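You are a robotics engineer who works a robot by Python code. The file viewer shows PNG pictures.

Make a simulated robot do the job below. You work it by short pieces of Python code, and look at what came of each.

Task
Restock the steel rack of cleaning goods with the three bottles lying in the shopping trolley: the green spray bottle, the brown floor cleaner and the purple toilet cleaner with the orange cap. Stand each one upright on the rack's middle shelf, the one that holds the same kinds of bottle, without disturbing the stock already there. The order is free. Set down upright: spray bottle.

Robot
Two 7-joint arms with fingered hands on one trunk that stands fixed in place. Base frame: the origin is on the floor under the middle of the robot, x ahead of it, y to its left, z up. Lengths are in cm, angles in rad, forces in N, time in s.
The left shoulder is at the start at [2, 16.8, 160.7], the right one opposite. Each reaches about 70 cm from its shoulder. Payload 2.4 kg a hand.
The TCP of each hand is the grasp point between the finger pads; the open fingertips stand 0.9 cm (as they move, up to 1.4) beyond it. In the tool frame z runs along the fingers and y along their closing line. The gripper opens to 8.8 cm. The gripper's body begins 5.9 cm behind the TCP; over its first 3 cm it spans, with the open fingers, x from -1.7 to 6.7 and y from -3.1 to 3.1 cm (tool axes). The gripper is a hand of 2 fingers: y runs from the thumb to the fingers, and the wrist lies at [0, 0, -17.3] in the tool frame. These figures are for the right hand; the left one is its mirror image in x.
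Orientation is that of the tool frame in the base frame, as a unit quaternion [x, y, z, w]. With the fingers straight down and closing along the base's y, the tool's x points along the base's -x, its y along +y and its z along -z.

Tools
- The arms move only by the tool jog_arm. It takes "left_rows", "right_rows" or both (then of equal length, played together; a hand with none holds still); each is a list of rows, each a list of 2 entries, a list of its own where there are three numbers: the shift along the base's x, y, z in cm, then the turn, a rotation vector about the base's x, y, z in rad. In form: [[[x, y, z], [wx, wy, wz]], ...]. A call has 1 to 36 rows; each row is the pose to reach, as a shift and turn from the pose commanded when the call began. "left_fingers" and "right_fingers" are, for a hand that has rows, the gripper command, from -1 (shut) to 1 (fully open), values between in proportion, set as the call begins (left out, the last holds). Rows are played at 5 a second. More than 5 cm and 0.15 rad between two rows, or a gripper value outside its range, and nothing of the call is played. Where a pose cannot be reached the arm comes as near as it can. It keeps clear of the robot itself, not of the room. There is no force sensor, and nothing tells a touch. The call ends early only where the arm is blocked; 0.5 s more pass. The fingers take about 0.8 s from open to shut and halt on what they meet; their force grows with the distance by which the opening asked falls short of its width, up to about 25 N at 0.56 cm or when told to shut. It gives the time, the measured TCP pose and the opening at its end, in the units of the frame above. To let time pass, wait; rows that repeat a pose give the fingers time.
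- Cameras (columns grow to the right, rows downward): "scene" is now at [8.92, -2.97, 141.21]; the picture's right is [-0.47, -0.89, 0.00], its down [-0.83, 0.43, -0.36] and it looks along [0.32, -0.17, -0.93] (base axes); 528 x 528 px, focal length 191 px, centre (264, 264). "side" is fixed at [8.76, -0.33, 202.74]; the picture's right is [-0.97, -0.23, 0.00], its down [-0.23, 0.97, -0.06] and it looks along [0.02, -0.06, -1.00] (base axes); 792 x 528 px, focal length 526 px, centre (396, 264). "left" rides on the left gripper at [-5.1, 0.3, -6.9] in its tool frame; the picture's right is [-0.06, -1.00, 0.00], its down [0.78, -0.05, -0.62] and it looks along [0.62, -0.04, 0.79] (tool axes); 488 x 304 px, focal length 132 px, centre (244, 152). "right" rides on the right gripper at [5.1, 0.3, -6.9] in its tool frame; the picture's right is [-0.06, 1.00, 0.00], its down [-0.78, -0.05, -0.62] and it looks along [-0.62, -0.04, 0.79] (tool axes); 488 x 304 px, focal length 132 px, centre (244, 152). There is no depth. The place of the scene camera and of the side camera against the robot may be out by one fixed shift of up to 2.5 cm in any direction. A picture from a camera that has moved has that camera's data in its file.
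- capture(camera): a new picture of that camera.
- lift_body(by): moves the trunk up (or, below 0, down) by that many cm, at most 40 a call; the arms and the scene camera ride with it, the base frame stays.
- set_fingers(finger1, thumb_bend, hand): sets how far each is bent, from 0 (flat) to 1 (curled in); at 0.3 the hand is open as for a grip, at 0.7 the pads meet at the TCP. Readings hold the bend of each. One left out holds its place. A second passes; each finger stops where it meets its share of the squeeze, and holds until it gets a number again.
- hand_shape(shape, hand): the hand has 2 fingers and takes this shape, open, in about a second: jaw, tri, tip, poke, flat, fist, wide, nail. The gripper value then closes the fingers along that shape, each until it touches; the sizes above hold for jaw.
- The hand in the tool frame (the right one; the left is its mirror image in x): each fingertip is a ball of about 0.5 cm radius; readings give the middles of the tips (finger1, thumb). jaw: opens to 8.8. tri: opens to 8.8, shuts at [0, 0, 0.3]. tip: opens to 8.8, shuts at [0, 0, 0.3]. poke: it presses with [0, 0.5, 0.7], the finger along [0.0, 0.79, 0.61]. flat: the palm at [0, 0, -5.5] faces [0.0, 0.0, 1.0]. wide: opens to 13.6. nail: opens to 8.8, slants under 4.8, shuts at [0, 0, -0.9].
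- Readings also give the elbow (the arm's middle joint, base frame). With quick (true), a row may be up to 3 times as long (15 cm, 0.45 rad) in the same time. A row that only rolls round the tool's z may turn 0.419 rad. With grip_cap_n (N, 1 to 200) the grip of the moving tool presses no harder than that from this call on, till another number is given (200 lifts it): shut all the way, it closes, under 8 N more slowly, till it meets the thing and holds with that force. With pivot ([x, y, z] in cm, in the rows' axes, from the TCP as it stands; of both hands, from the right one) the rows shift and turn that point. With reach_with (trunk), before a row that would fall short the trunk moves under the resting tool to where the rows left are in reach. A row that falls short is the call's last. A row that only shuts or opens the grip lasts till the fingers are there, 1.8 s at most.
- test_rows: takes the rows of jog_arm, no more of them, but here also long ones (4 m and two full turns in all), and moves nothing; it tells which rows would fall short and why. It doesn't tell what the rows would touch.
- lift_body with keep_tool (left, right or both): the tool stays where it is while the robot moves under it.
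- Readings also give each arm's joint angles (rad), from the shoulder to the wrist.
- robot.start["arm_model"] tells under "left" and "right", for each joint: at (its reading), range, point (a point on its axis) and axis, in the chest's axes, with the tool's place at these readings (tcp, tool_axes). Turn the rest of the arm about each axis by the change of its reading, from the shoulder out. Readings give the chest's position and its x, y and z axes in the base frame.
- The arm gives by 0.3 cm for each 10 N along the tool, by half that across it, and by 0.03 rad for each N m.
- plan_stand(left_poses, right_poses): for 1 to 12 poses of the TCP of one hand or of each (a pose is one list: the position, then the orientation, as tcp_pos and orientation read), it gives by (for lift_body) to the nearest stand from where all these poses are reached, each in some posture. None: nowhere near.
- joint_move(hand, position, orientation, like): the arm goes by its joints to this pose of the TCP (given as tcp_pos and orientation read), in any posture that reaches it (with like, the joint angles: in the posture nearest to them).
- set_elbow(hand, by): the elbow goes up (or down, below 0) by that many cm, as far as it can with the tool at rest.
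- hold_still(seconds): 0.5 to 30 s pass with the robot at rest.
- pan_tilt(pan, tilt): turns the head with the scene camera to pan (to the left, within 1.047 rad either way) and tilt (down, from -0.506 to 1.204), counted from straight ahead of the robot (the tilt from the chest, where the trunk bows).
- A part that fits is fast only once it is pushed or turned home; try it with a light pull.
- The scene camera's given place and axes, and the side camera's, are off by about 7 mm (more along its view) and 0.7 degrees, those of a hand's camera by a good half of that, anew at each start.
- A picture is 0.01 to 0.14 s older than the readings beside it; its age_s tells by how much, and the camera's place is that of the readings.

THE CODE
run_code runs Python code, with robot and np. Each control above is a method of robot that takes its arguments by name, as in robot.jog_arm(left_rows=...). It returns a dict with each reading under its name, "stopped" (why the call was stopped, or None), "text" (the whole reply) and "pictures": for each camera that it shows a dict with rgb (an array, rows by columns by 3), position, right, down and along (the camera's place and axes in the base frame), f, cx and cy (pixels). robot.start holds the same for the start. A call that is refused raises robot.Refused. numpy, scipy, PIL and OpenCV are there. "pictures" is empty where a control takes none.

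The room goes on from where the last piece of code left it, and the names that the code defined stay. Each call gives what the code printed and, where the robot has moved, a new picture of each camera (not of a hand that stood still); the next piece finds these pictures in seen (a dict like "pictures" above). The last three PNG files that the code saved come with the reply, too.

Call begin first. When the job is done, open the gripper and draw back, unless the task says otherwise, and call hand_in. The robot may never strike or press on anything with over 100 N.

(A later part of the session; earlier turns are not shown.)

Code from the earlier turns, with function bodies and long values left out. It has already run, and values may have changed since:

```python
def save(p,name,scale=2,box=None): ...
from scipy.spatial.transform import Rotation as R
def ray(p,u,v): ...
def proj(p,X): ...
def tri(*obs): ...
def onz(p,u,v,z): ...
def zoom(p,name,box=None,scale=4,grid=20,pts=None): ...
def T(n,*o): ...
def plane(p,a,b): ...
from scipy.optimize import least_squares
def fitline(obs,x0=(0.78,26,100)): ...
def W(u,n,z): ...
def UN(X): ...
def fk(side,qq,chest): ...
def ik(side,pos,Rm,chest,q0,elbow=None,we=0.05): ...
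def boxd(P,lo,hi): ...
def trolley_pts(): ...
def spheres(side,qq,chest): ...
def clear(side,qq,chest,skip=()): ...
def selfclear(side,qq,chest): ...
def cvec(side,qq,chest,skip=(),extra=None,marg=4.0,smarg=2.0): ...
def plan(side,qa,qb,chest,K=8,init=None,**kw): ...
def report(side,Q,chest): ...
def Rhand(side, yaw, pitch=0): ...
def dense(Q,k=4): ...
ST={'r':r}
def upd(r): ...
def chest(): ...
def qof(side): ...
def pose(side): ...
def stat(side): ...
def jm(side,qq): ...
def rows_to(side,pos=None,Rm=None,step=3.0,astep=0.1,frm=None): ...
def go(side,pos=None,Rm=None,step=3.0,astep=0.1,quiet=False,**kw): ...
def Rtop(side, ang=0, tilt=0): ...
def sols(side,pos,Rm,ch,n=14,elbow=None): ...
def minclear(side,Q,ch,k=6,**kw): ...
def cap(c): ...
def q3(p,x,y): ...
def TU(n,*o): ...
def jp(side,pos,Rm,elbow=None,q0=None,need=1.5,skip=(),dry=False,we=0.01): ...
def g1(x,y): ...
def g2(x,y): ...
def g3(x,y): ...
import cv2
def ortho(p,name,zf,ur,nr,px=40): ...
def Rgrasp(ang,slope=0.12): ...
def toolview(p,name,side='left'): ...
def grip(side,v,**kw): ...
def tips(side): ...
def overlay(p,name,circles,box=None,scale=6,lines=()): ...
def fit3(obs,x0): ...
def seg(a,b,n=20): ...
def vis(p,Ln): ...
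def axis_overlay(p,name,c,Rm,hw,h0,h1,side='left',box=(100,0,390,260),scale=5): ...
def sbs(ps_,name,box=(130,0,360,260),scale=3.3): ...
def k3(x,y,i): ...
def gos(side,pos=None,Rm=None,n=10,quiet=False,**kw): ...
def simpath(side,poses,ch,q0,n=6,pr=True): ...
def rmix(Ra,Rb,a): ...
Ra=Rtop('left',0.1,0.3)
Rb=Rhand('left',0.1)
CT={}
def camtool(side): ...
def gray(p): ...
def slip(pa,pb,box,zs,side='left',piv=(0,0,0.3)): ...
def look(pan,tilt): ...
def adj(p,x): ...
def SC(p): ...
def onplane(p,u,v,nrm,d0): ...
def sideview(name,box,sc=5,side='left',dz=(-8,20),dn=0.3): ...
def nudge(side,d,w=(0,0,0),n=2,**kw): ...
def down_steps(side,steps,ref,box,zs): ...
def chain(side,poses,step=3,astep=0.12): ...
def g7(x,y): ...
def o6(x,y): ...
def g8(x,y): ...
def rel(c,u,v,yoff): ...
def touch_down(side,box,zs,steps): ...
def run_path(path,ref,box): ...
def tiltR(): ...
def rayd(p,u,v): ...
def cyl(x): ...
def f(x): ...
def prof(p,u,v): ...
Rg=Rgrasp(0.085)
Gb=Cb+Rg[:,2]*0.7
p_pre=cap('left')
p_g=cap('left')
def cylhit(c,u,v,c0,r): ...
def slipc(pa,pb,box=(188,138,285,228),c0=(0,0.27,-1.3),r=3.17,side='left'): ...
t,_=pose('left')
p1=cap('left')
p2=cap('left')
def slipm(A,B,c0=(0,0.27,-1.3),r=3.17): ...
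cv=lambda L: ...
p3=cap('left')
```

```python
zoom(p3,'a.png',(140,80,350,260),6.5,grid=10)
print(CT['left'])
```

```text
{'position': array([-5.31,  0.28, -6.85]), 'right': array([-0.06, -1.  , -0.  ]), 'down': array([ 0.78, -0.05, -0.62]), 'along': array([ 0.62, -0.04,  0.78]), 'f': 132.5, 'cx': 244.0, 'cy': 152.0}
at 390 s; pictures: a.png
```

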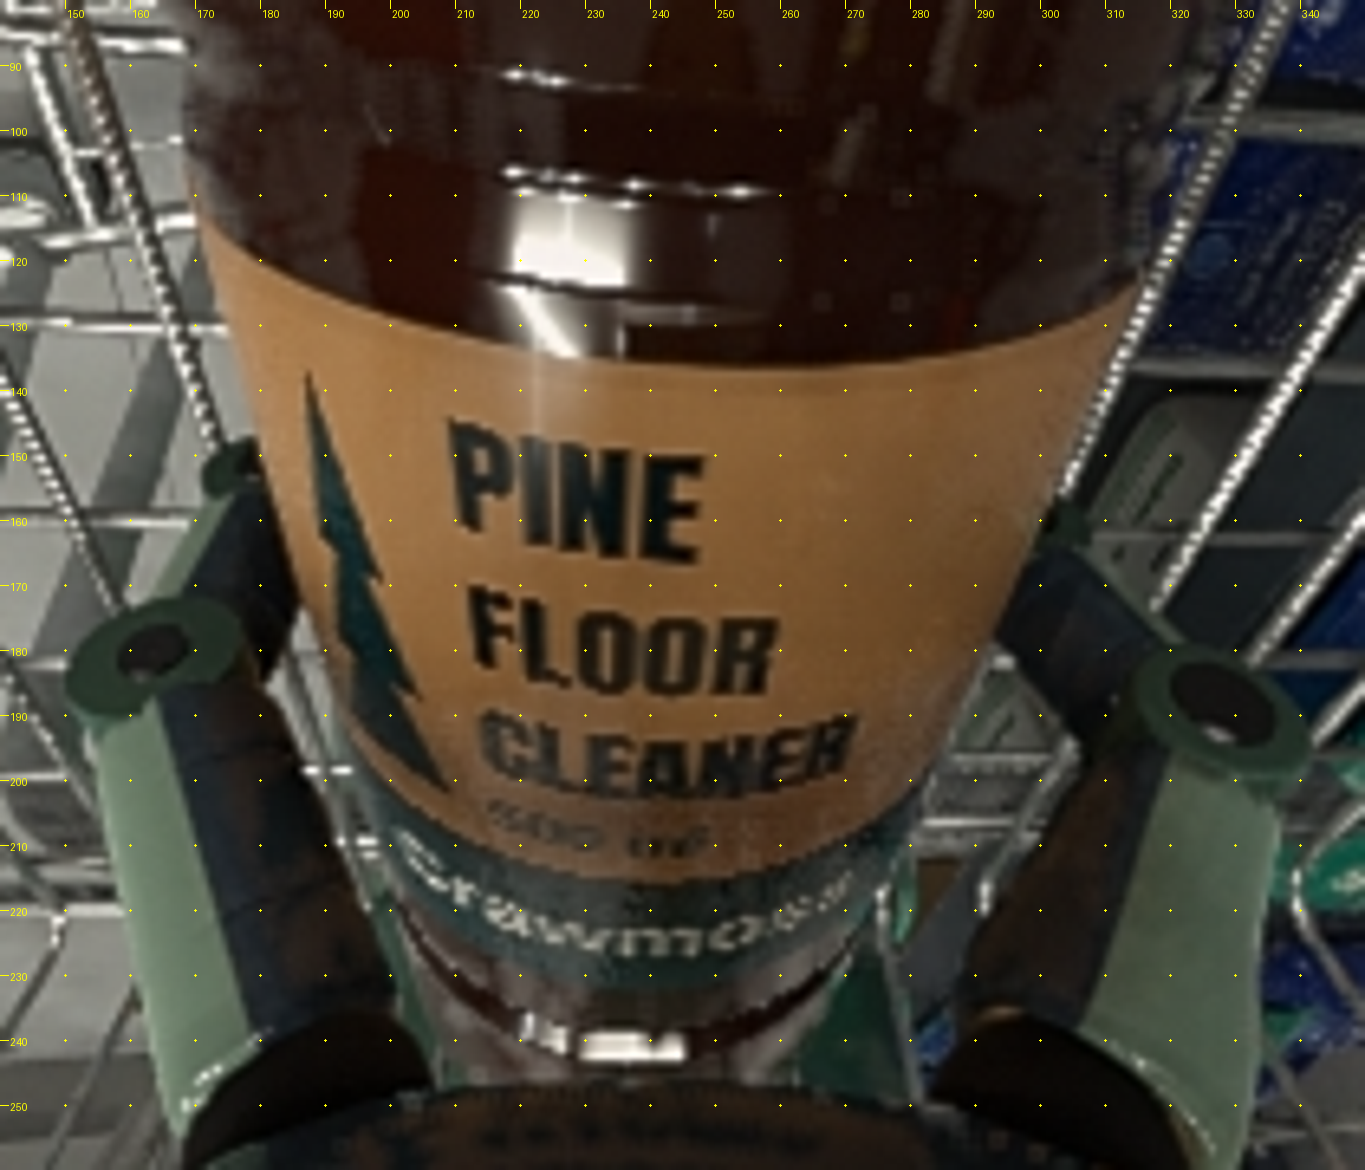

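```python
def fit_inhand(uv,r=3.17,x0=(0.2,-1.0,0,0)):
    c=CT['left']
    def ax(x):
        a=np.array([1,x[2],x[3]]);return np.array([0,x[0],x[1]]),a/np.linalg.norm(a)
    def f(x):
        c0,a=ax(x);res=[]
        for u,v in uv:
            d=rayd(c,u,v);m=np.cross(d,a);m/=np.linalg.norm(m);res.append(abs((c['position']-c0)@m)-r)
        return res
    rr=least_squares(f,x0);print('y,z',rr.x[:2].round(2),'dy,dz deg',np.degrees(rr.x[2:]).round(1),np.abs(rr.fun).max().round(3));return ax(rr.x)
cv=lambda L:[(140+x/6.5,80+y/6.5) for x,y in L]
c0_,a_=fit_inhand(cv([(193,212),(240,390),(300,600),(347,730),(1145,275),(1075,450),(1000,630),(925,785)]))
c=CT['left']
for nm,(u,v) in zip(['label top','orange bottom','label bottom'],cv([(690,367),(645,882),(635,990)])): print(nm,cylhit(c,u,v,c0_,3.17))
print(cylhit(c,*cv([(306,370)])[0],c0_,3.17))
```

```text
y,z [ 0.1  -0.62] dy,dz deg [-0.1  0. ] 0.034
label top [-3.43  0.09 -3.79]
orange bottom [ 0.97  0.1  -3.79]
label bottom [ 2.91  0.11 -3.79]
[-2.92  1.96 -3.18]
at 390 s; pictures: none, as the robot has not moved
```

```python
nudge('left',(0,0,-0.15))
grip('left',-0.1);grip('left',0.35)
p4=cap('left');slipc(p3,p4,c0=(0,0.1,-0.62))
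t,_=pose('left')
gos('left',t-Rg[:,2]*2.5,Rg,n=5)
r=upd(robot.lift_body(by=-1.5));stat('left')
G2=Gb-Rg[:,0]*0.6+Rg[:,2]*0.2
gos('left',G2,Rg,n=6)
p5=cap('left');zoom(p5,'a.png',(140,80,350,260),6.5,grid=10);print(UN(G2),ST['r']['left_fingertips'])
```

```text
gap 6.1 [[-0.04, 3.79, 0.34], [0.02, -3.43, 0.25]] [0.41, 0.42] None
gap 9.01 [[-0.06, 5.17, 0.19], [0.04, -5.17, 0.22]] [0.27, 0.28] None
rot deg [-1.24 -0.9  -0.07] shift [ 0.06 -0.11 -0.03] n 72 res 0.13
left t 394.4 stop None tcp [40.21 -5.06 62.59] z [ 0.    0.11 -0.99] x [-1.    0.09  0.  ] gap 9.02 q [ 0.11  0.48 -0.31  0.79  0.81 -0.76  2.16] el [ 25.3 -15.   98.6] chest 122.74 (np.float64(6.6), 'trolley', 'upper')
left t 395.5 stop the arm was blocked; the commanded pose is now the measured one tcp [40.25 -5.35 61.18] z [ 0.    0.12 -0.99] x [-1.    0.08  0.01] gap 9.01 q [ 0.09  0.34  0.07  0.78  0.58 -0.85  1.98] el [ 23.4 -13.4  95.9] chest 121.27 (np.float64(3.5), 'trolley', 'upper')
left t 397.1 stop None tcp [40.69 -4.52 59.89] z [ 0.    0.12 -0.99] x [-1.    0.08  0.01] gap 9.01 q [ 0.2   0.33  0.06  0.57  0.59 -0.76  1.9 ] el [ 25.2 -11.2  96. ] chest 121.27 (np.float64(5.1), 'trolley', 'upper')
[40.7  -4.66 60.  ] [[-0.06, 5.17, 0.19], [0.04, -5.17, 0.22]]
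at 397 s; pictures: scene, right, left, side, a.png
```

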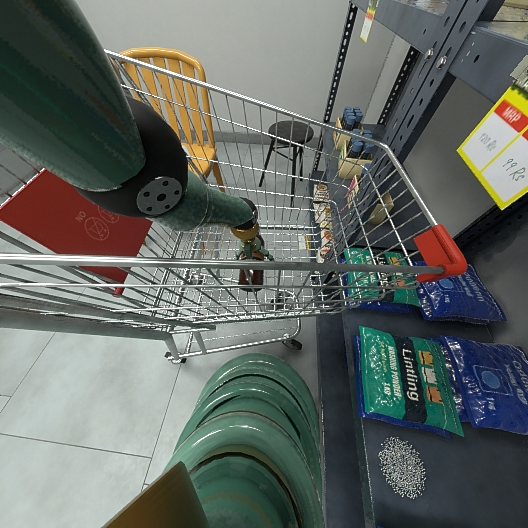

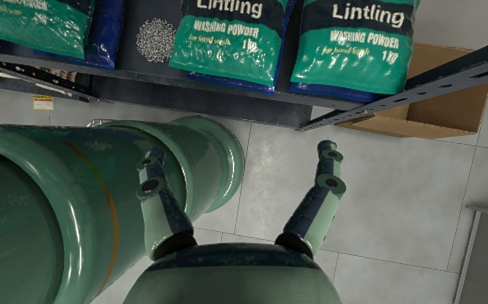

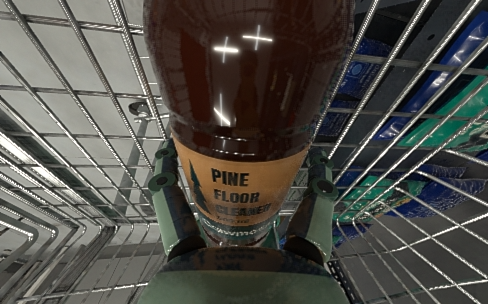

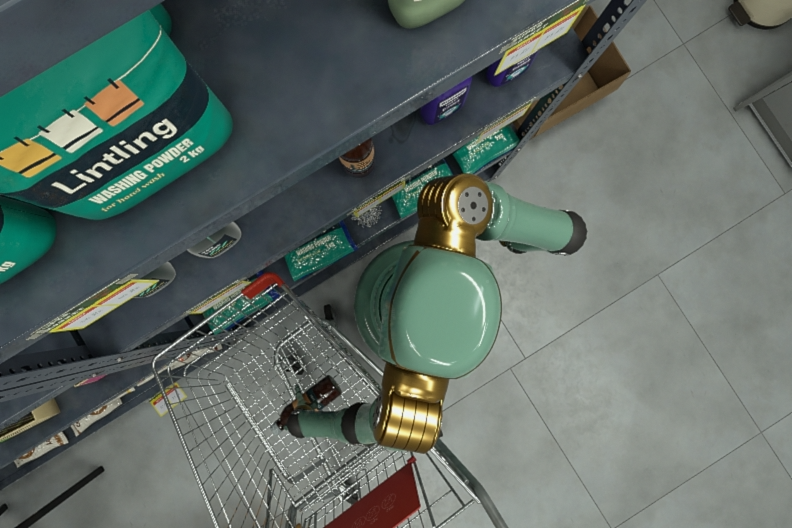

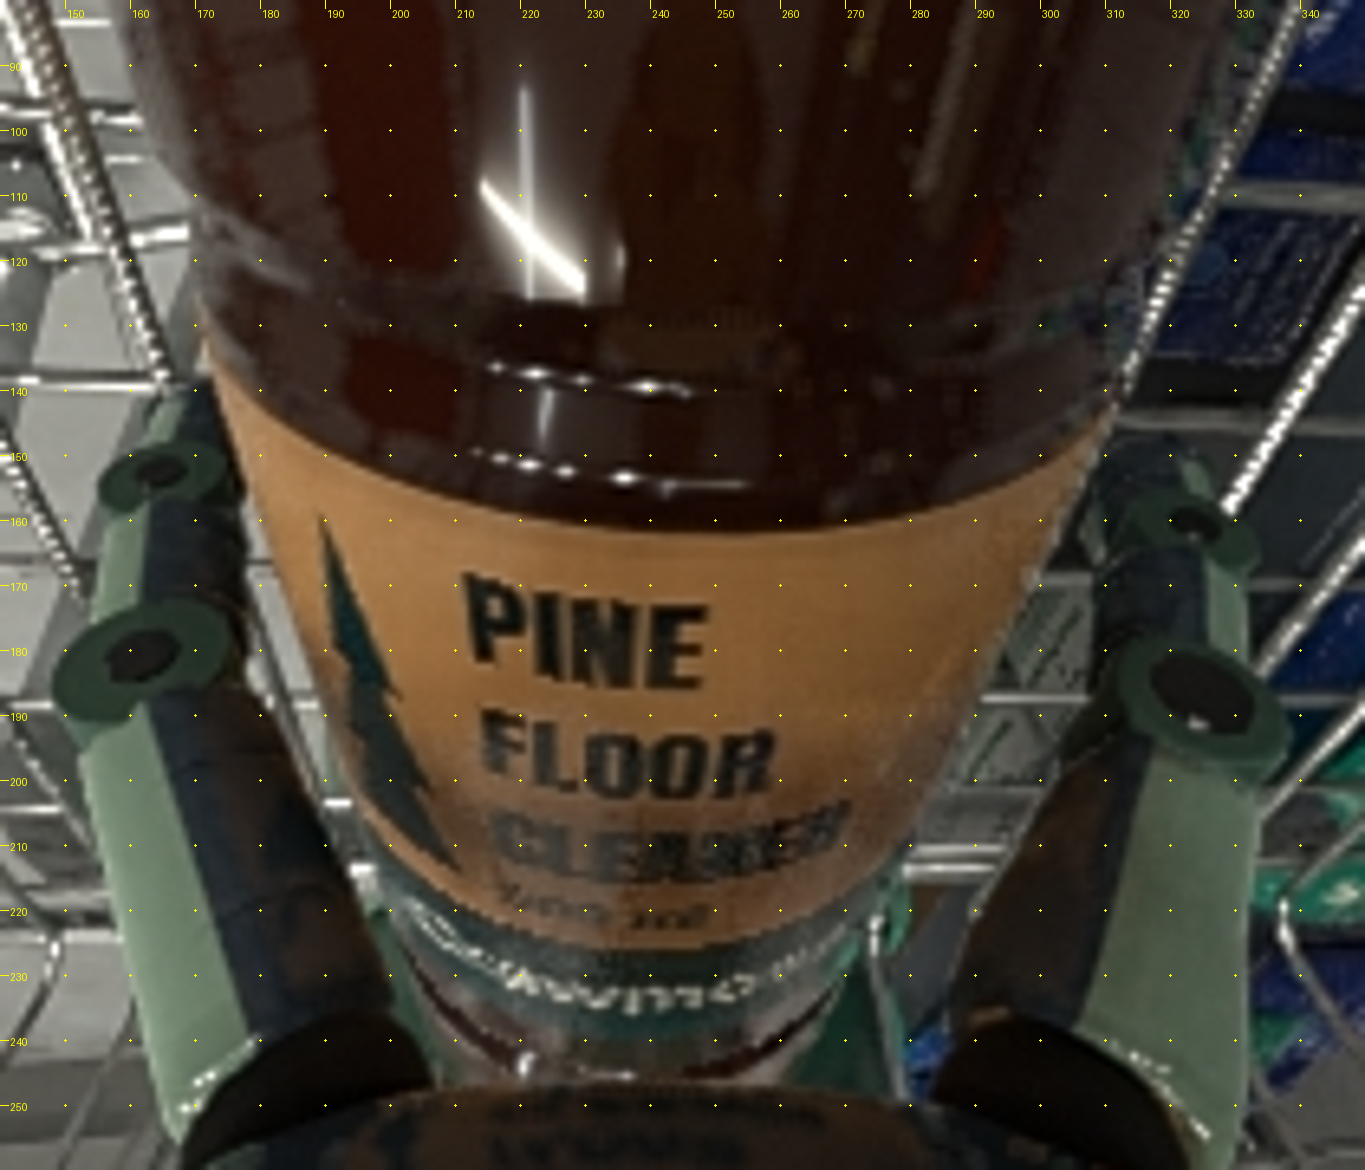

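```python
print(r['text'][:1500])
s0=robot.start['pictures']['side'];s1=cap('side')
g0,g1=gray(s0),gray(s1)
for nm,b in [('corner',(240,268,290,305)),('far corner',(148,335,185,400)),('far rim',(170,420,215,500))]:
    a=g0[b[1]:b[3],b[0]:b[2]].astype('f4');bb=g1[b[1]:b[3],b[0]:b[2]].astype('f4')
    print(nm,cv2.phaseCorrelate(a,bb))
sbs([s0,s1],'a.png',(140,250,520,528),1.9)
c0_,a_=fit_inhand(cv([(207,345),(250,500),(300,635),(340,735),(1115,405),(1050,545),(985,675),(920,795)]))
for nm,(u,v) in zip(['label top','orange bottom'],cv([(690,533),(640,948)])): print(nm,cylhit(c,u,v,c0_,3.17))
```

```text
clock: 395.5
left_tcp_pos: [24.68, 32.24, 61.18]
left_orientation: [-0.421, 0.905, -0.055, 0.021]
left_finger_gap: 9.01
left_shape: wide
left_bend: [0.27, 0.28]
left_fingertips: [[-0.06, 5.17, 0.19], [0.04, -5.17, 0.22]]
left_joint angles: [0.089, 0.34, 0.068, 0.78, 0.578, -0.852, 1.979]
left_elbow: [7.06, 26.01, 95.92]
right_tcp_pos: [-7.84, -26.09, 66.42]
right_orientation: [0.911, -0.274, 0.294, 0.088]
right_finger_gap: 10.38
right_shape: wide
right_bend: [0.18, 0.12]
right_fingertips: [[-0.04, 5.84, -0.2], [0.04, -5.78, -0.18]]
right_joint angles: [-1.004, 0.106, -0.009, 1.26, 0.881, 0.445, 1.347]
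right_elbow: [-18.6, -19.63, 105.28]
trunk travel left (down, up): [-44.1, 40.9]
chest position: [1.17, 0.18, 121.27]
chest axes: [[0.9989, 0.0, -0.0477], [0.0, 1.0, -0.0005], [0.0477, 0.0005, 0.9989]]
head pan, tilt: [0.899, 1.002]
stopped: the arm was blocked; the commanded pose is now the measured one
corner ((-0.8124632350430865, -0.38348197340809165), 0.6797085604667663)
far corner ((-0.061444148348886785, -0.03489563278052543), 1.0435956466529104)
far rim ((0.7989279527915016, -0.6113446928426285), 0.7469353320863512)
y,z [ 0.13 -0.75] dy,dz deg [0.2 2.8] 0.031
label top [-2.62  0.04 -3.92]
orange bottom [ 1.75  0.11 -3.92]
at 397 s; pictures: a.png
```

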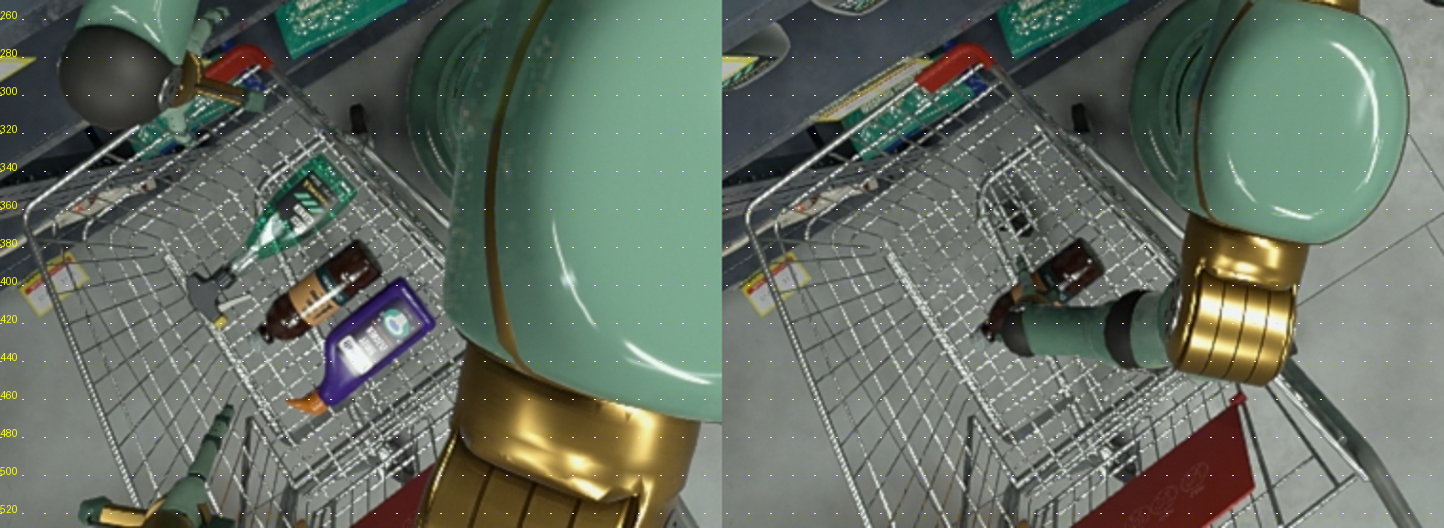

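```python
r=upd(robot.set_elbow(hand='left',by=2.0));stat('left')
t,_=pose('left');print(UN(t))
tgt=G2.copy()
for d in [0.6,0.4,0.3]:
    tgt=tgt+Rg[:,2]*d
    gos('left',tgt,Rg,n=3);print('   want',UN(tgt))
p6=cap('left');zoom(p6,'a.png',(130,80,360,280),6,grid=10)
```

```text
left t 398.3 stop None tcp [40.77 -4.57 60.01] z [ 0.    0.12 -0.99] x [-1.    0.08  0.01] gap 9.01 q [ 0.26  0.5  -0.64  0.58  1.1  -0.61  2.12] el [ 27.5 -12.7  97.5] chest 121.23 (np.float64(7.9), 'trolley', 'upper')
[40.77 -4.57 60.01]
left t 399.2 stop None tcp [40.55 -4.5  59.31] z [ 0.    0.12 -0.99] x [-1.    0.08  0.01] gap 9.01 q [ 0.3   0.46 -0.62  0.46  1.15 -0.59  2.01] el [ 27.4 -11.1  97.6] chest 121.23 (np.float64(7.7), 'trolley', 'upper')
   want [40.7  -4.59 59.4 ]
left t 400.0 stop None tcp [40.77 -4.6  58.98] z [ 0.    0.12 -0.99] x [-1.    0.08  0.01] gap 9.01 q [ 0.36  0.41 -0.58  0.29  1.22 -0.57  1.85] el [28.  -9.1 97.5] chest 121.23 (np.float64(7.7), 'trolley', 'hand')
   want [40.7  -4.54 59.01]
left t 402.5 stop None tcp [40.58 -4.42 58.82] z [-0.01  0.12 -0.99] x [-1.    0.08  0.02] gap 9.09 q [ 0.38  0.35 -0.22  0.22  0.93 -0.6   1.76] el [27.9 -7.8 97.5] chest 121.14 (np.float64(7.7), 'trolley', 'fore')
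   want [40.7  -4.51 58.71]
at 403 s; pictures: scene, left, side, a.png
```

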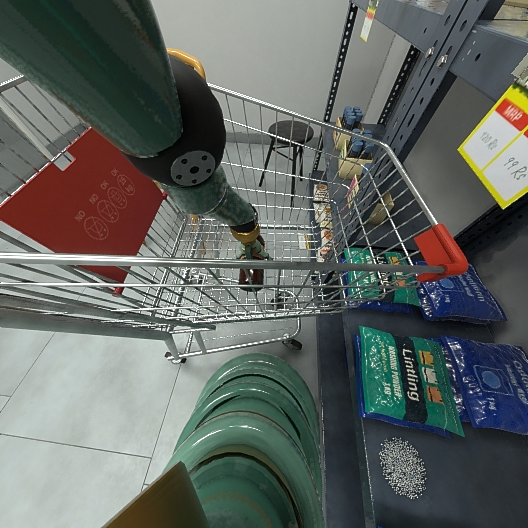

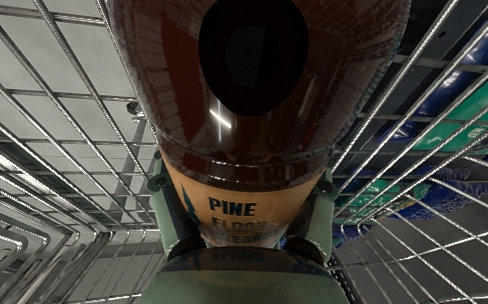

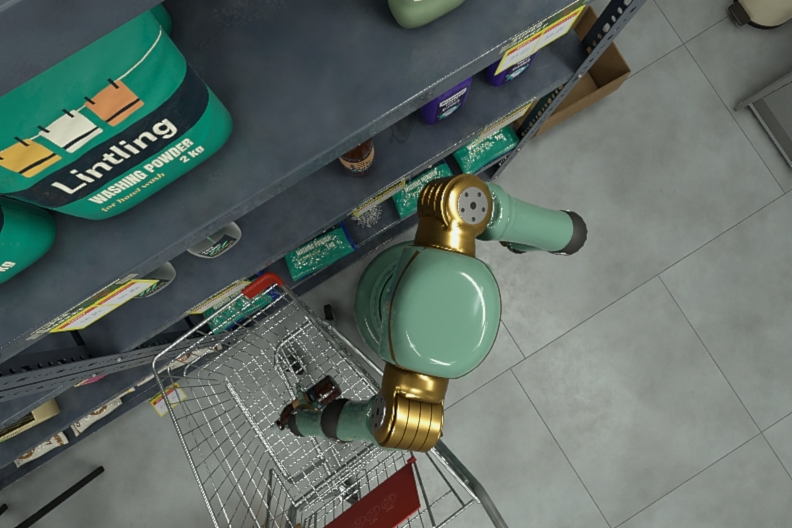

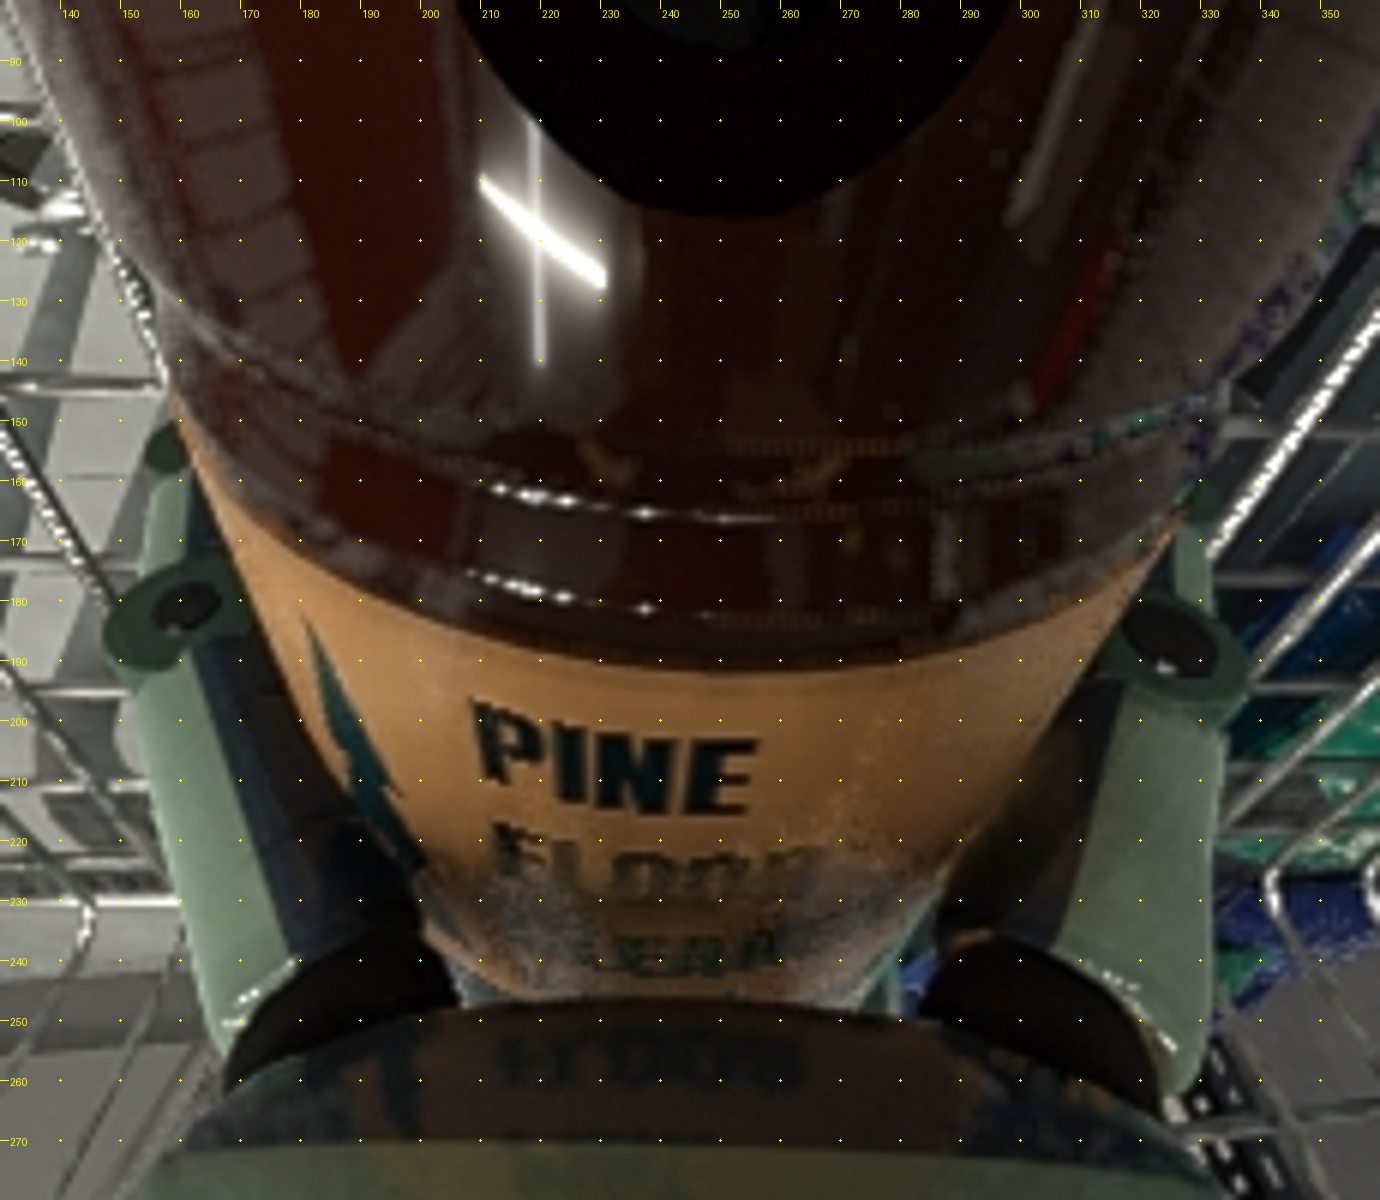

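```python
print(ST['r']['left_fingertips'],ST['r']['left_bend'])
grip('left',0.0)
grip('left',-1)
upd(robot.hold_still(seconds=1.0));stat('left');print(ST['r']['left_fingertips'],ST['r']['left_bend'])
p_g=cap('left')
t_g,_=pose('left')
gos('left',t_g-Rg[:,2]*2.4,None,n=8)
upd(robot.hold_still(seconds=1.0));stat('left');print(ST['r']['left_fingertips'],ST['r']['left_bend'])
p2=cap('left')
sbs([p6,p_g,p2],'a.png',(140,100,350,260),2.4)
```

```text
[[-0.03, 5.17, 0.2], [0.04, -5.17, 0.22]] [0.27, 0.28]
gap 7.94 [[0.01, 4.32, 0.45], [0.08, -3.83, 0.41]] [0.35, 0.36] None
gap 7.89 [[0.01, 4.32, 0.45], [0.08, -3.83, 0.41]] [0.35, 0.36] None
left t 405.2 stop None tcp [40.67 -4.54 58.84] z [-0.01  0.12 -0.99] x [-1.    0.08  0.02] gap 7.96 q [ 0.38  0.35 -0.21  0.22  0.92 -0.6   1.75] el [27.8 -7.7 97.9] chest 121.19 (np.float64(7.7), 'trolley', 'fore')
[[0.01, 4.32, 0.45], [0.08, -3.83, 0.41]] [0.35, 0.36]
left t 407.3 stop None tcp [40.55 -4.72 61.2 ] z [-0.01  0.12 -0.99] x [-1.    0.08  0.02] gap 5.98 q [ 0.13  0.47 -0.29  0.77  0.81 -0.77  2.14] el [ 25.3 -14.7  97. ] chest 121.13 (np.float64(5.8), 'trolley', 'upper')
left t 408.3 stop None tcp [40.53 -4.58 61.25] z [-0.01  0.12 -0.99] x [-1.    0.08  0.02] gap 5.56 q [ 0.12  0.47 -0.29  0.78  0.81 -0.78  2.14] el [ 25.8 -15.   96.9] chest 121.13 (np.float64(5.9), 'trolley', 'upper')
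[[0.02, 3.41, 0.52], [0.05, -2.86, 0.33]] [0.44, 0.48]
at 408 s; pictures: scene, left, side, a.png
```

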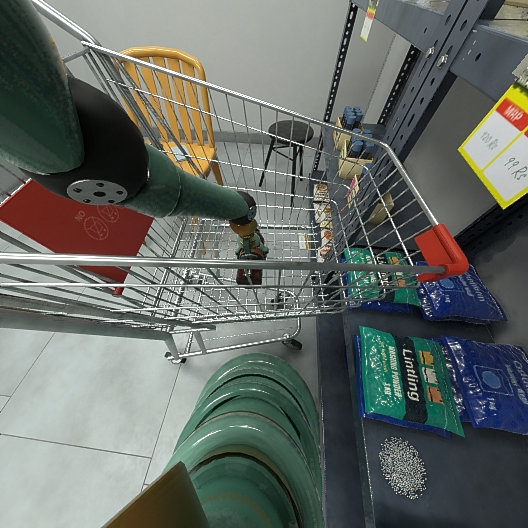

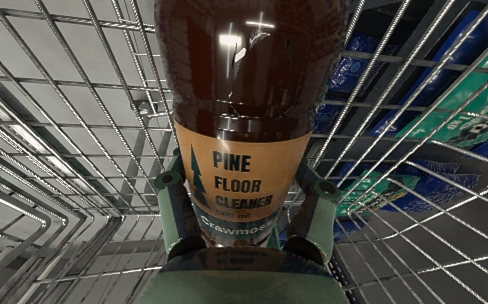

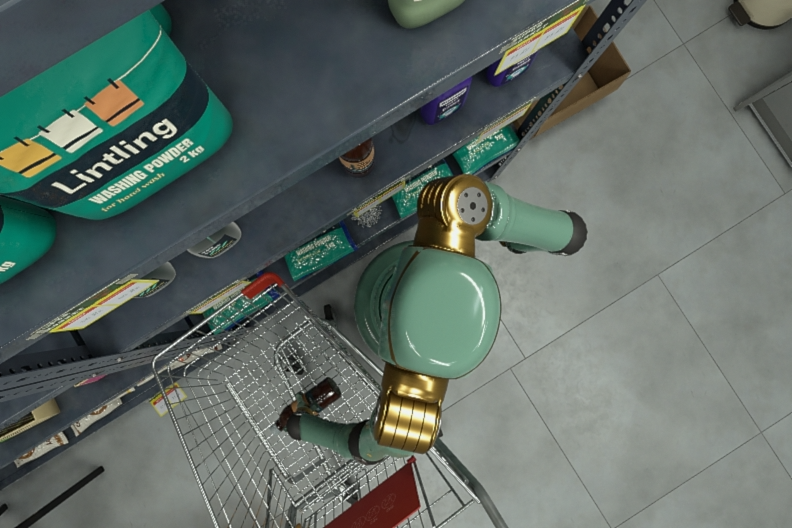

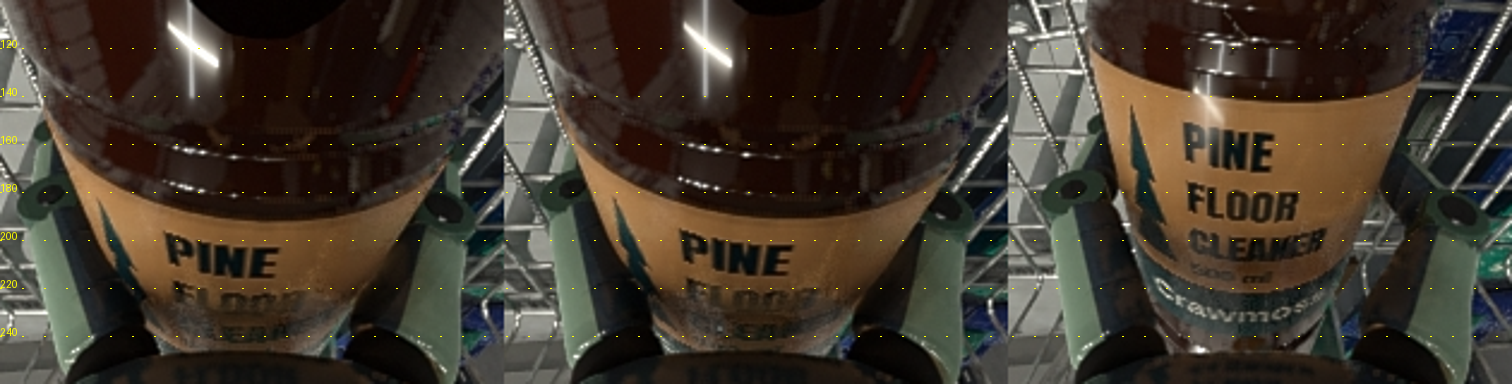

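```python
t2,_=pose('left')
gos('left',t2-Rg[:,2]*2.0,None,n=7)
p7=cap('left');slipc(p2,p7,c0=(0,0.2,-0.2),box=(190,145,280,230))
upd(robot.hold_still(seconds=2.0));stat('left');print(ST['r']['left_fingertips'],ST['r']['left_bend'])
p8=cap('left');slipc(p2,p8,c0=(0,0.2,-0.2),box=(190,145,280,230))
sbs([p2,p8],'b.png',(130,40,360,260),3.2)
zoom(p8,'a.png',(140,80,350,260),6.5,grid=10)
```

```text
left t 410.6 stop None tcp [40.43 -4.72 63.17] z [-0.01  0.12 -0.99] x [-1.    0.08  0.02] gap 5.48 q [ 0.04  0.53 -0.27  0.98  0.78 -0.86  2.25] el [ 24.9 -17.   97. ] chest 121.13 (np.float64(5.8), 'trolley', 'upper')
rot deg [0.23 0.2  0.15] shift [ 0.02  0.04 -0.01] n 65 res 0.06
left t 412.6 stop None tcp [40.43 -4.73 63.16] z [-0.01  0.12 -0.99] x [-1.    0.08  0.02] gap 5.48 q [ 0.04  0.53 -0.27  0.98  0.78 -0.86  2.25] el [ 24.9 -17.   97. ] chest 121.13 (np.float64(5.8), 'trolley', 'upper')
[[0.05, 3.42, 0.34], [0.05, -2.79, 0.21]] [0.44, 0.47]
rot deg [0.26 0.16 0.14] shift [ 0.    0.04 -0.02] n 65 res 0.07
at 413 s; pictures: scene, left, side, b.png, a.png
```

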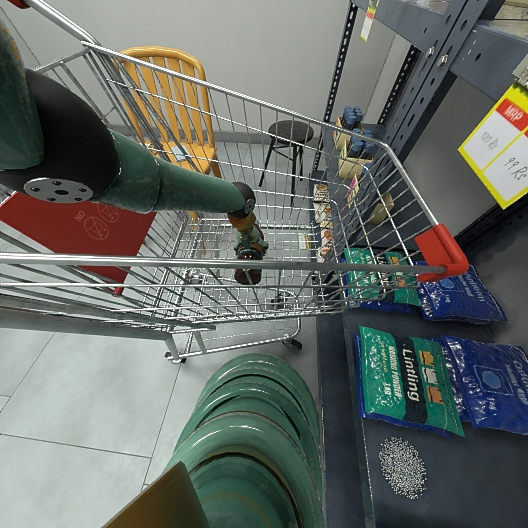

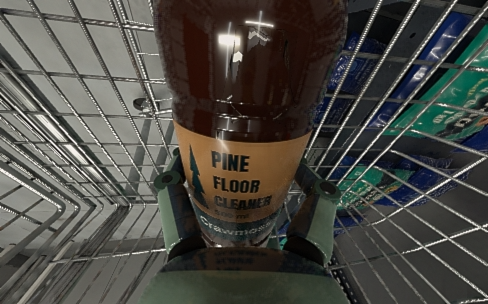

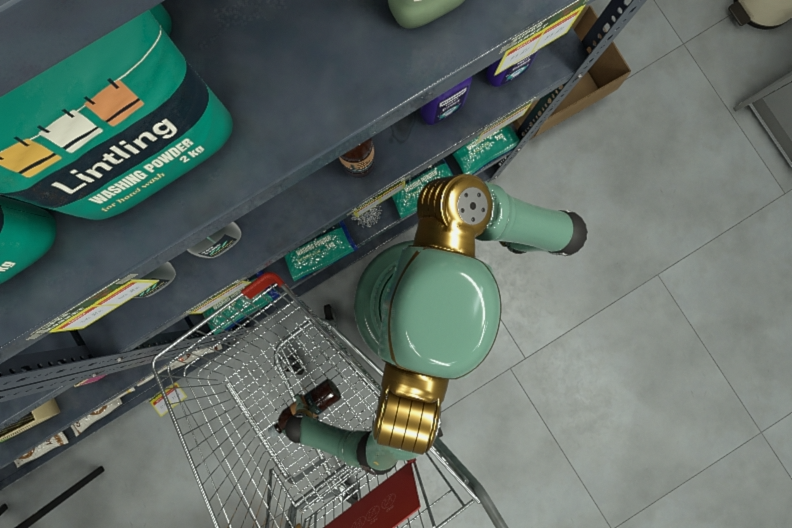

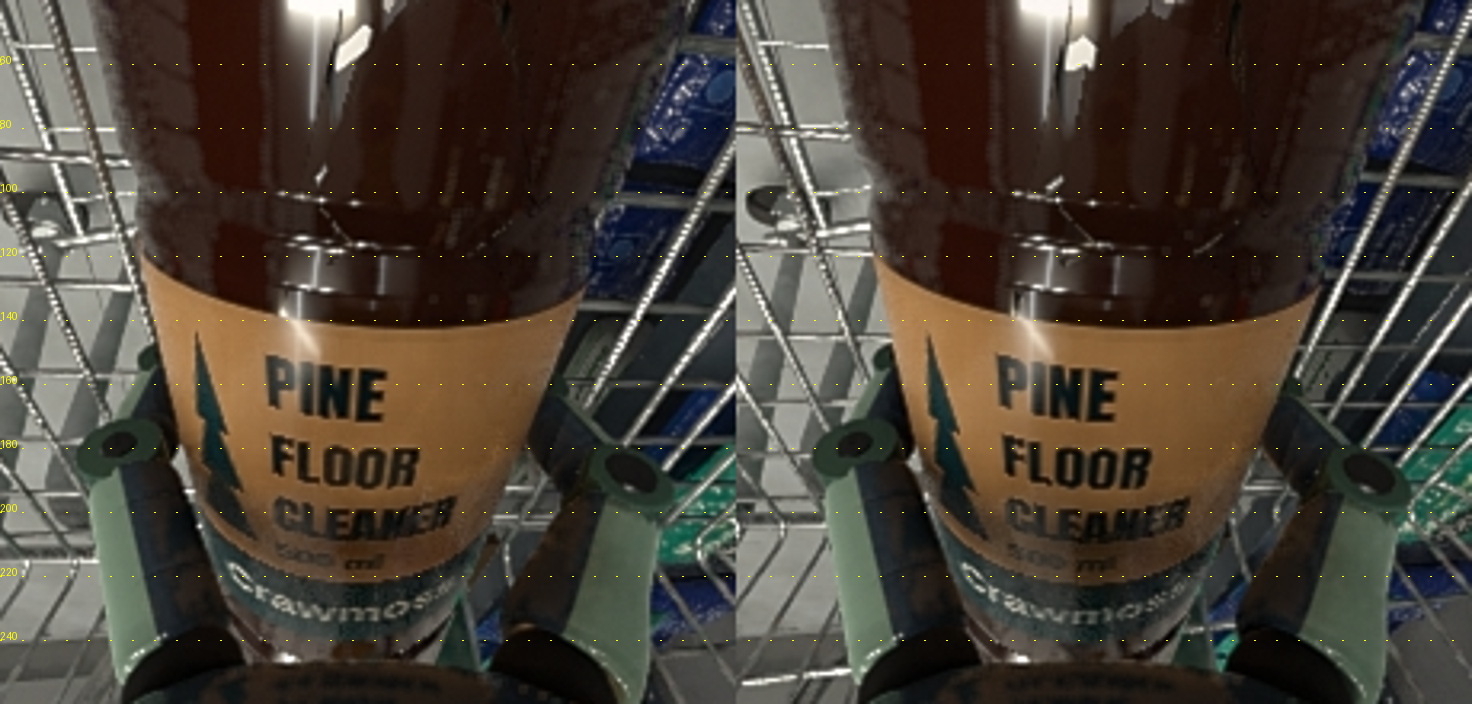

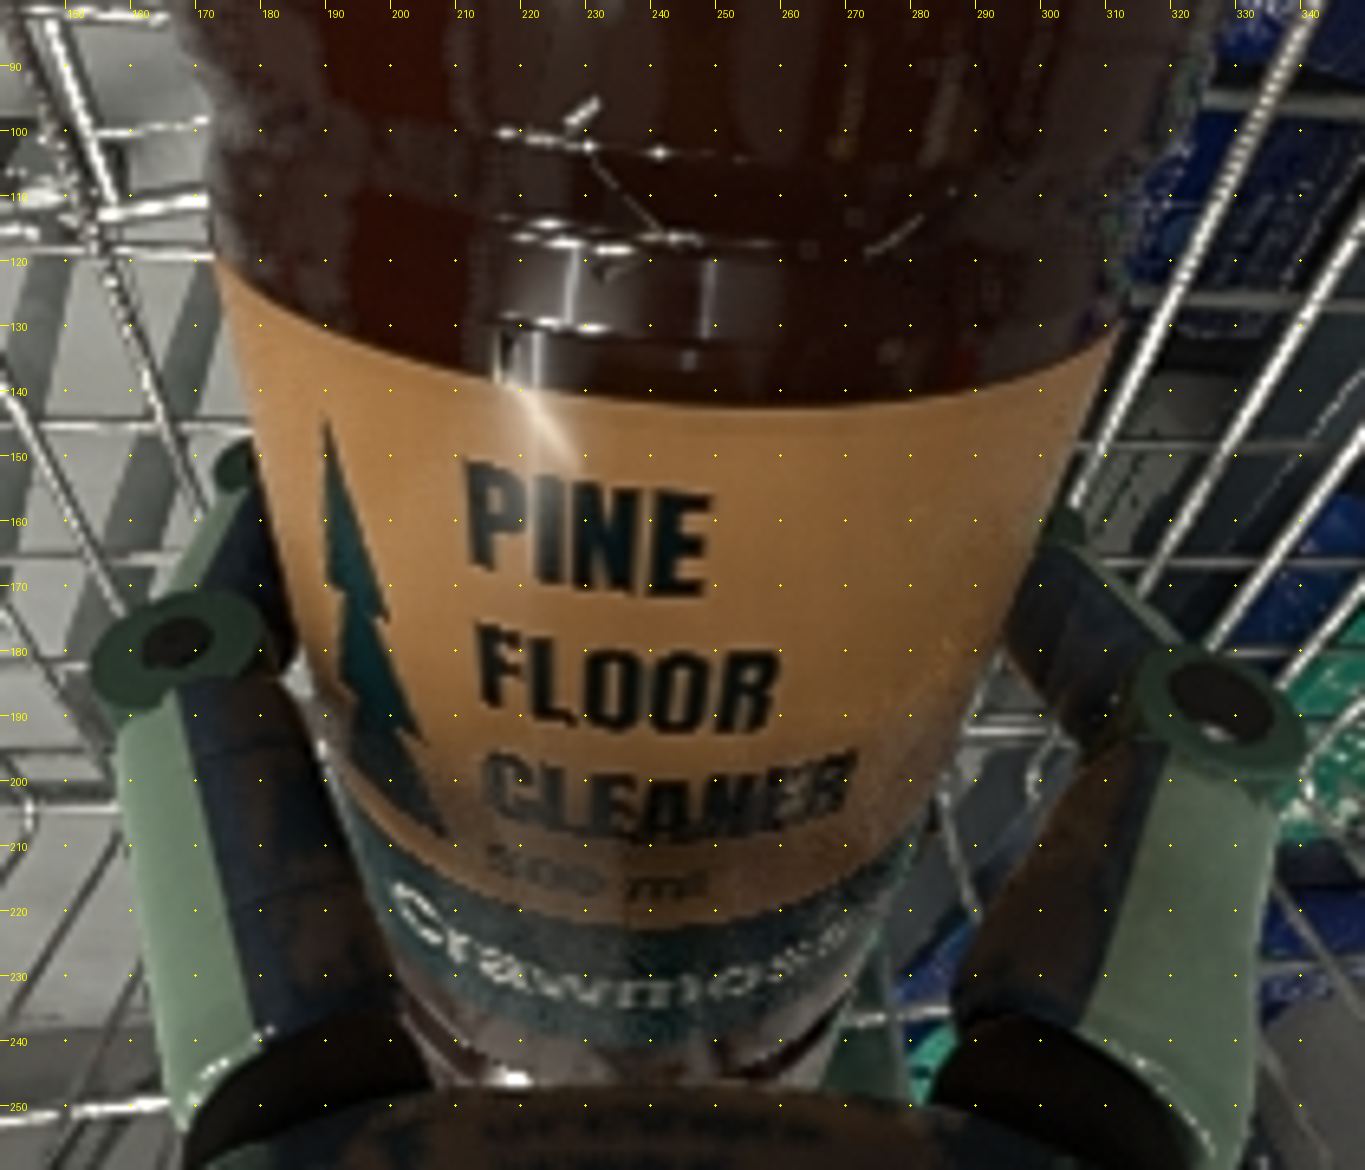

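```python
c0_,a_=fit_inhand(cv([(214,260),(250,430),(290,620),(338,775),(1115,335),(1065,490),(1000,650),(925,815)]))
def cylhit2(u,v,c0,a,r=3.17):
    c=CT['left'];d=rayd(c,u,v);o=c['position']-c0
    dp=d-a*(d@a);op=o-a*(o@a);A=dp@dp;B=op@dp;C=op@op-r*r;X=c['position']+d*(-B-np.sqrt(B*B-A*C))/A
    return X,(X-c0)@a
for nm,(u,v) in zip(['label top','orange bottom','label bottom'],cv([(690,407),(640,927),(630,1048)])): print(nm,cylhit2(u,v,c0_,a_))
pref=p8
gos('left',W(41.5,-4.9,69.5),Rtop('left',0.085,0.05),n=14)
p=cap('left');slipc(pref,p,c0=c0_,box=(190,145,280,230));print(ST['r']['left_fingertips'])
```

```text
y,z [ 0.12 -0.77] dy,dz deg [ 0.7 -3.7] 0.047
label top (array([-3.19,  0.08, -3.74]), np.float64(-2.991843433552579))
orange bottom (array([ 1.17,  0.13, -4.02]), np.float64(1.3760500249661773))
label bottom (array([ 3.15,  0.13, -4.15]), np.float64(3.365423112266008))
left t 415.5 stop None tcp [41.54 -5.2  69.43] z [ 0.05 -0.   -1.  ] x [-1.    0.08 -0.05] gap 5.47 q [-0.07  0.64 -0.24  1.39  0.6  -1.13  2.54] el [ 25.1 -21.   98.9] chest 121.13 (np.float64(7.0), 'trolley', 'upper')
rot deg [ 0.38 -0.28 -0.02] shift [ 0.   -0.01 -0.02] n 71 res 0.1
[[0.05, 3.42, 0.34], [0.05, -2.79, 0.21]]
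at 416 s; pictures: scene, left, side
```

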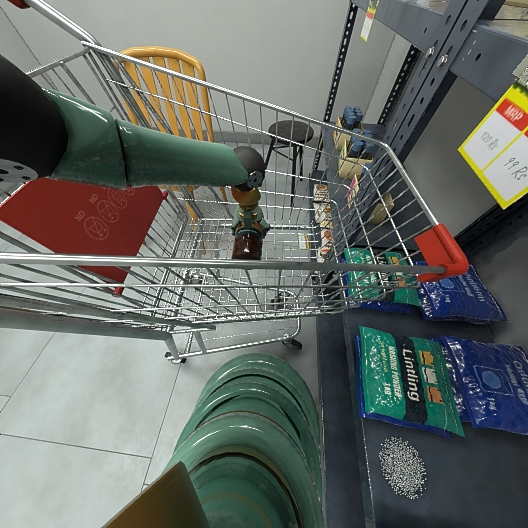

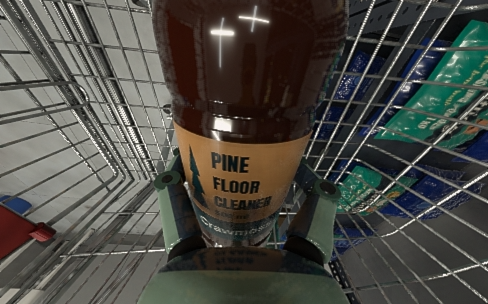

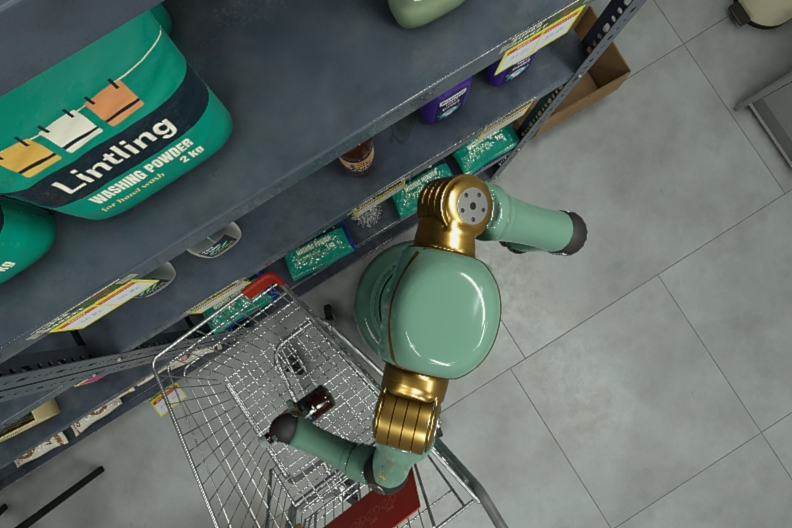

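```python
r=upd(robot.set_elbow(hand='left',by=5.0));stat('left')
p=cap('left');slipc(pref,p,c0=c0_,box=(190,145,280,230))
r=upd(robot.lift_body(by=14.4));stat('left');stat('right')
p=cap('left');slipc(pref,p,c0=c0_,box=(190,145,280,230));print(ST['r']['left_fingertips'])
```

```text
left t 416.9 stop None tcp [41.52 -5.06 69.47] z [ 0.05 -0.   -1.  ] x [-1.    0.08 -0.05] gap 5.47 q [ 0.17  0.93 -0.85  1.38  0.84 -0.89  2.86] el [ 31.3 -21.4 103.6] chest 121.15 (np.float64(10.5), 'trolley', 'hand')
rot deg [ 0.47 -0.29 -0.01] shift [-0.   -0.02 -0.02] n 71 res 0.07
left t 419.2 stop None tcp [41.51 -5.08 83.92] z [ 0.05 -0.   -1.  ] x [-1.    0.08 -0.05] gap 5.46 q [-0.07  0.63 -0.24  1.35  0.59 -1.13  2.52] el [ 24.8 -20.6 113.2] chest 135.59 (np.float64(15.0), 'trolley', 'hand')
right t 419.2 stop None tcp [-24.01  12.97  80.74] z [ 0.12  0.57 -0.81] x [0.16 0.79 0.58] gap 10.38 q [-1.03  0.1   0.01  1.29  0.9   0.41  1.31] el [-27.6  -0.3 119.6] chest 135.59 (np.float64(5.6), 'upper', 'upper')
rot deg [ 0.57 -0.44 -0.1 ] shift [-0.01 -0.02 -0.03] n 71 res 0.11
[[0.01, 3.34, 0.44], [0.05, -2.79, 0.21]]
at 419 s; pictures: scene, right, left, side
```

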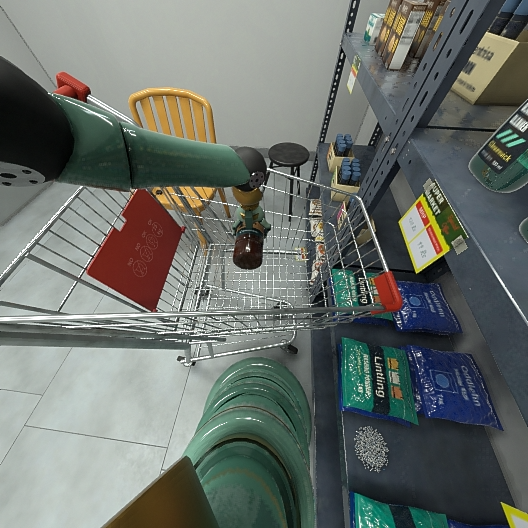

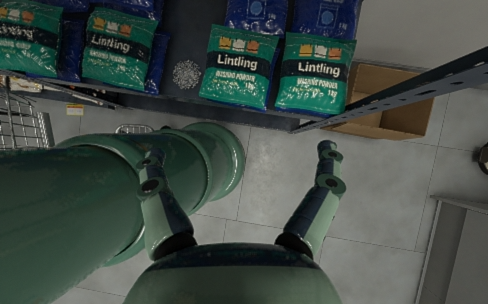

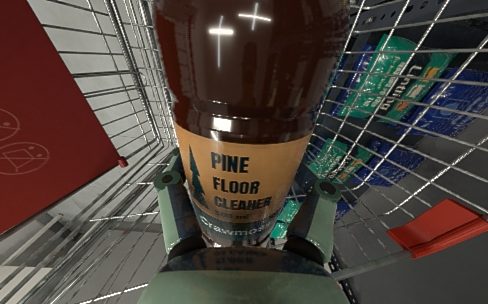

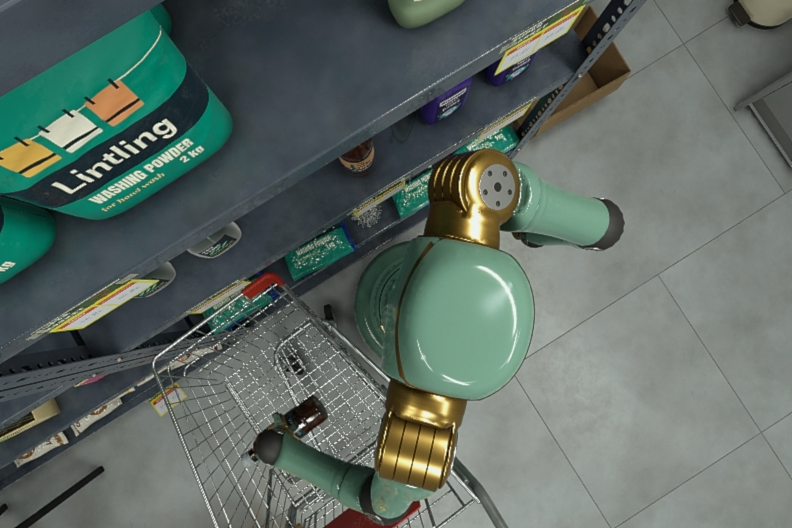

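```python
BX=(190,145,280,230)
def chk(ref=None):
    p=cap('left');x=slipc(pref if ref is None else ref,p,c0=c0_,box=BX);print('   ',ST['r']['left_fingertips']);return p
gos('left',W(42,-2,99),Ra,n=20);pa_=chk()
gos('left',W(43,5,103),rmix(Ra,Rb,0.5),n=22);pb_=chk()
sbs([pref,pb_],'b.png',(130,40,360,260),3.2)
```

```text
left t 423.3 stop None tcp [42.1  -1.99 99.04] z [ 0.29 -0.03 -0.96] x [-0.95  0.1  -0.3 ] gap 5.47 q [-0.18  0.61 -0.01  2.04  0.33 -1.63  2.7 ] el [ 23.4 -22.2 113.1] chest 135.52 (np.float64(17.6), 'trolley', 'upper')
rot deg [ 0.88 -1.48 -0.29] shift [ 0.04 -0.03 -0.04] n 71 res 0.15
    [[-0.03, 3.37, 0.43], [0.05, -2.79, 0.21]]
left t 427.9 stop None tcp [ 43.05   5.08 103.11] z [ 0.52  0.63 -0.57] x [-0.6  -0.21 -0.77] gap 5.3 q [-0.44  0.73  0.    2.1   0.29 -0.61  2.34] el [ 21.7 -27.6 116.4] chest 135.72 (np.float64(15.7), 'tagsM', 'hand')
rot deg [ 4.91 -3.3  -1.15] shift [ 0.05 -0.15 -0.15] n 71 res 2.49
    [[0.02, 3.51, 0.4], [0.07, -2.69, 0.24]]
at 428 s; pictures: scene, left, side, b.png
```

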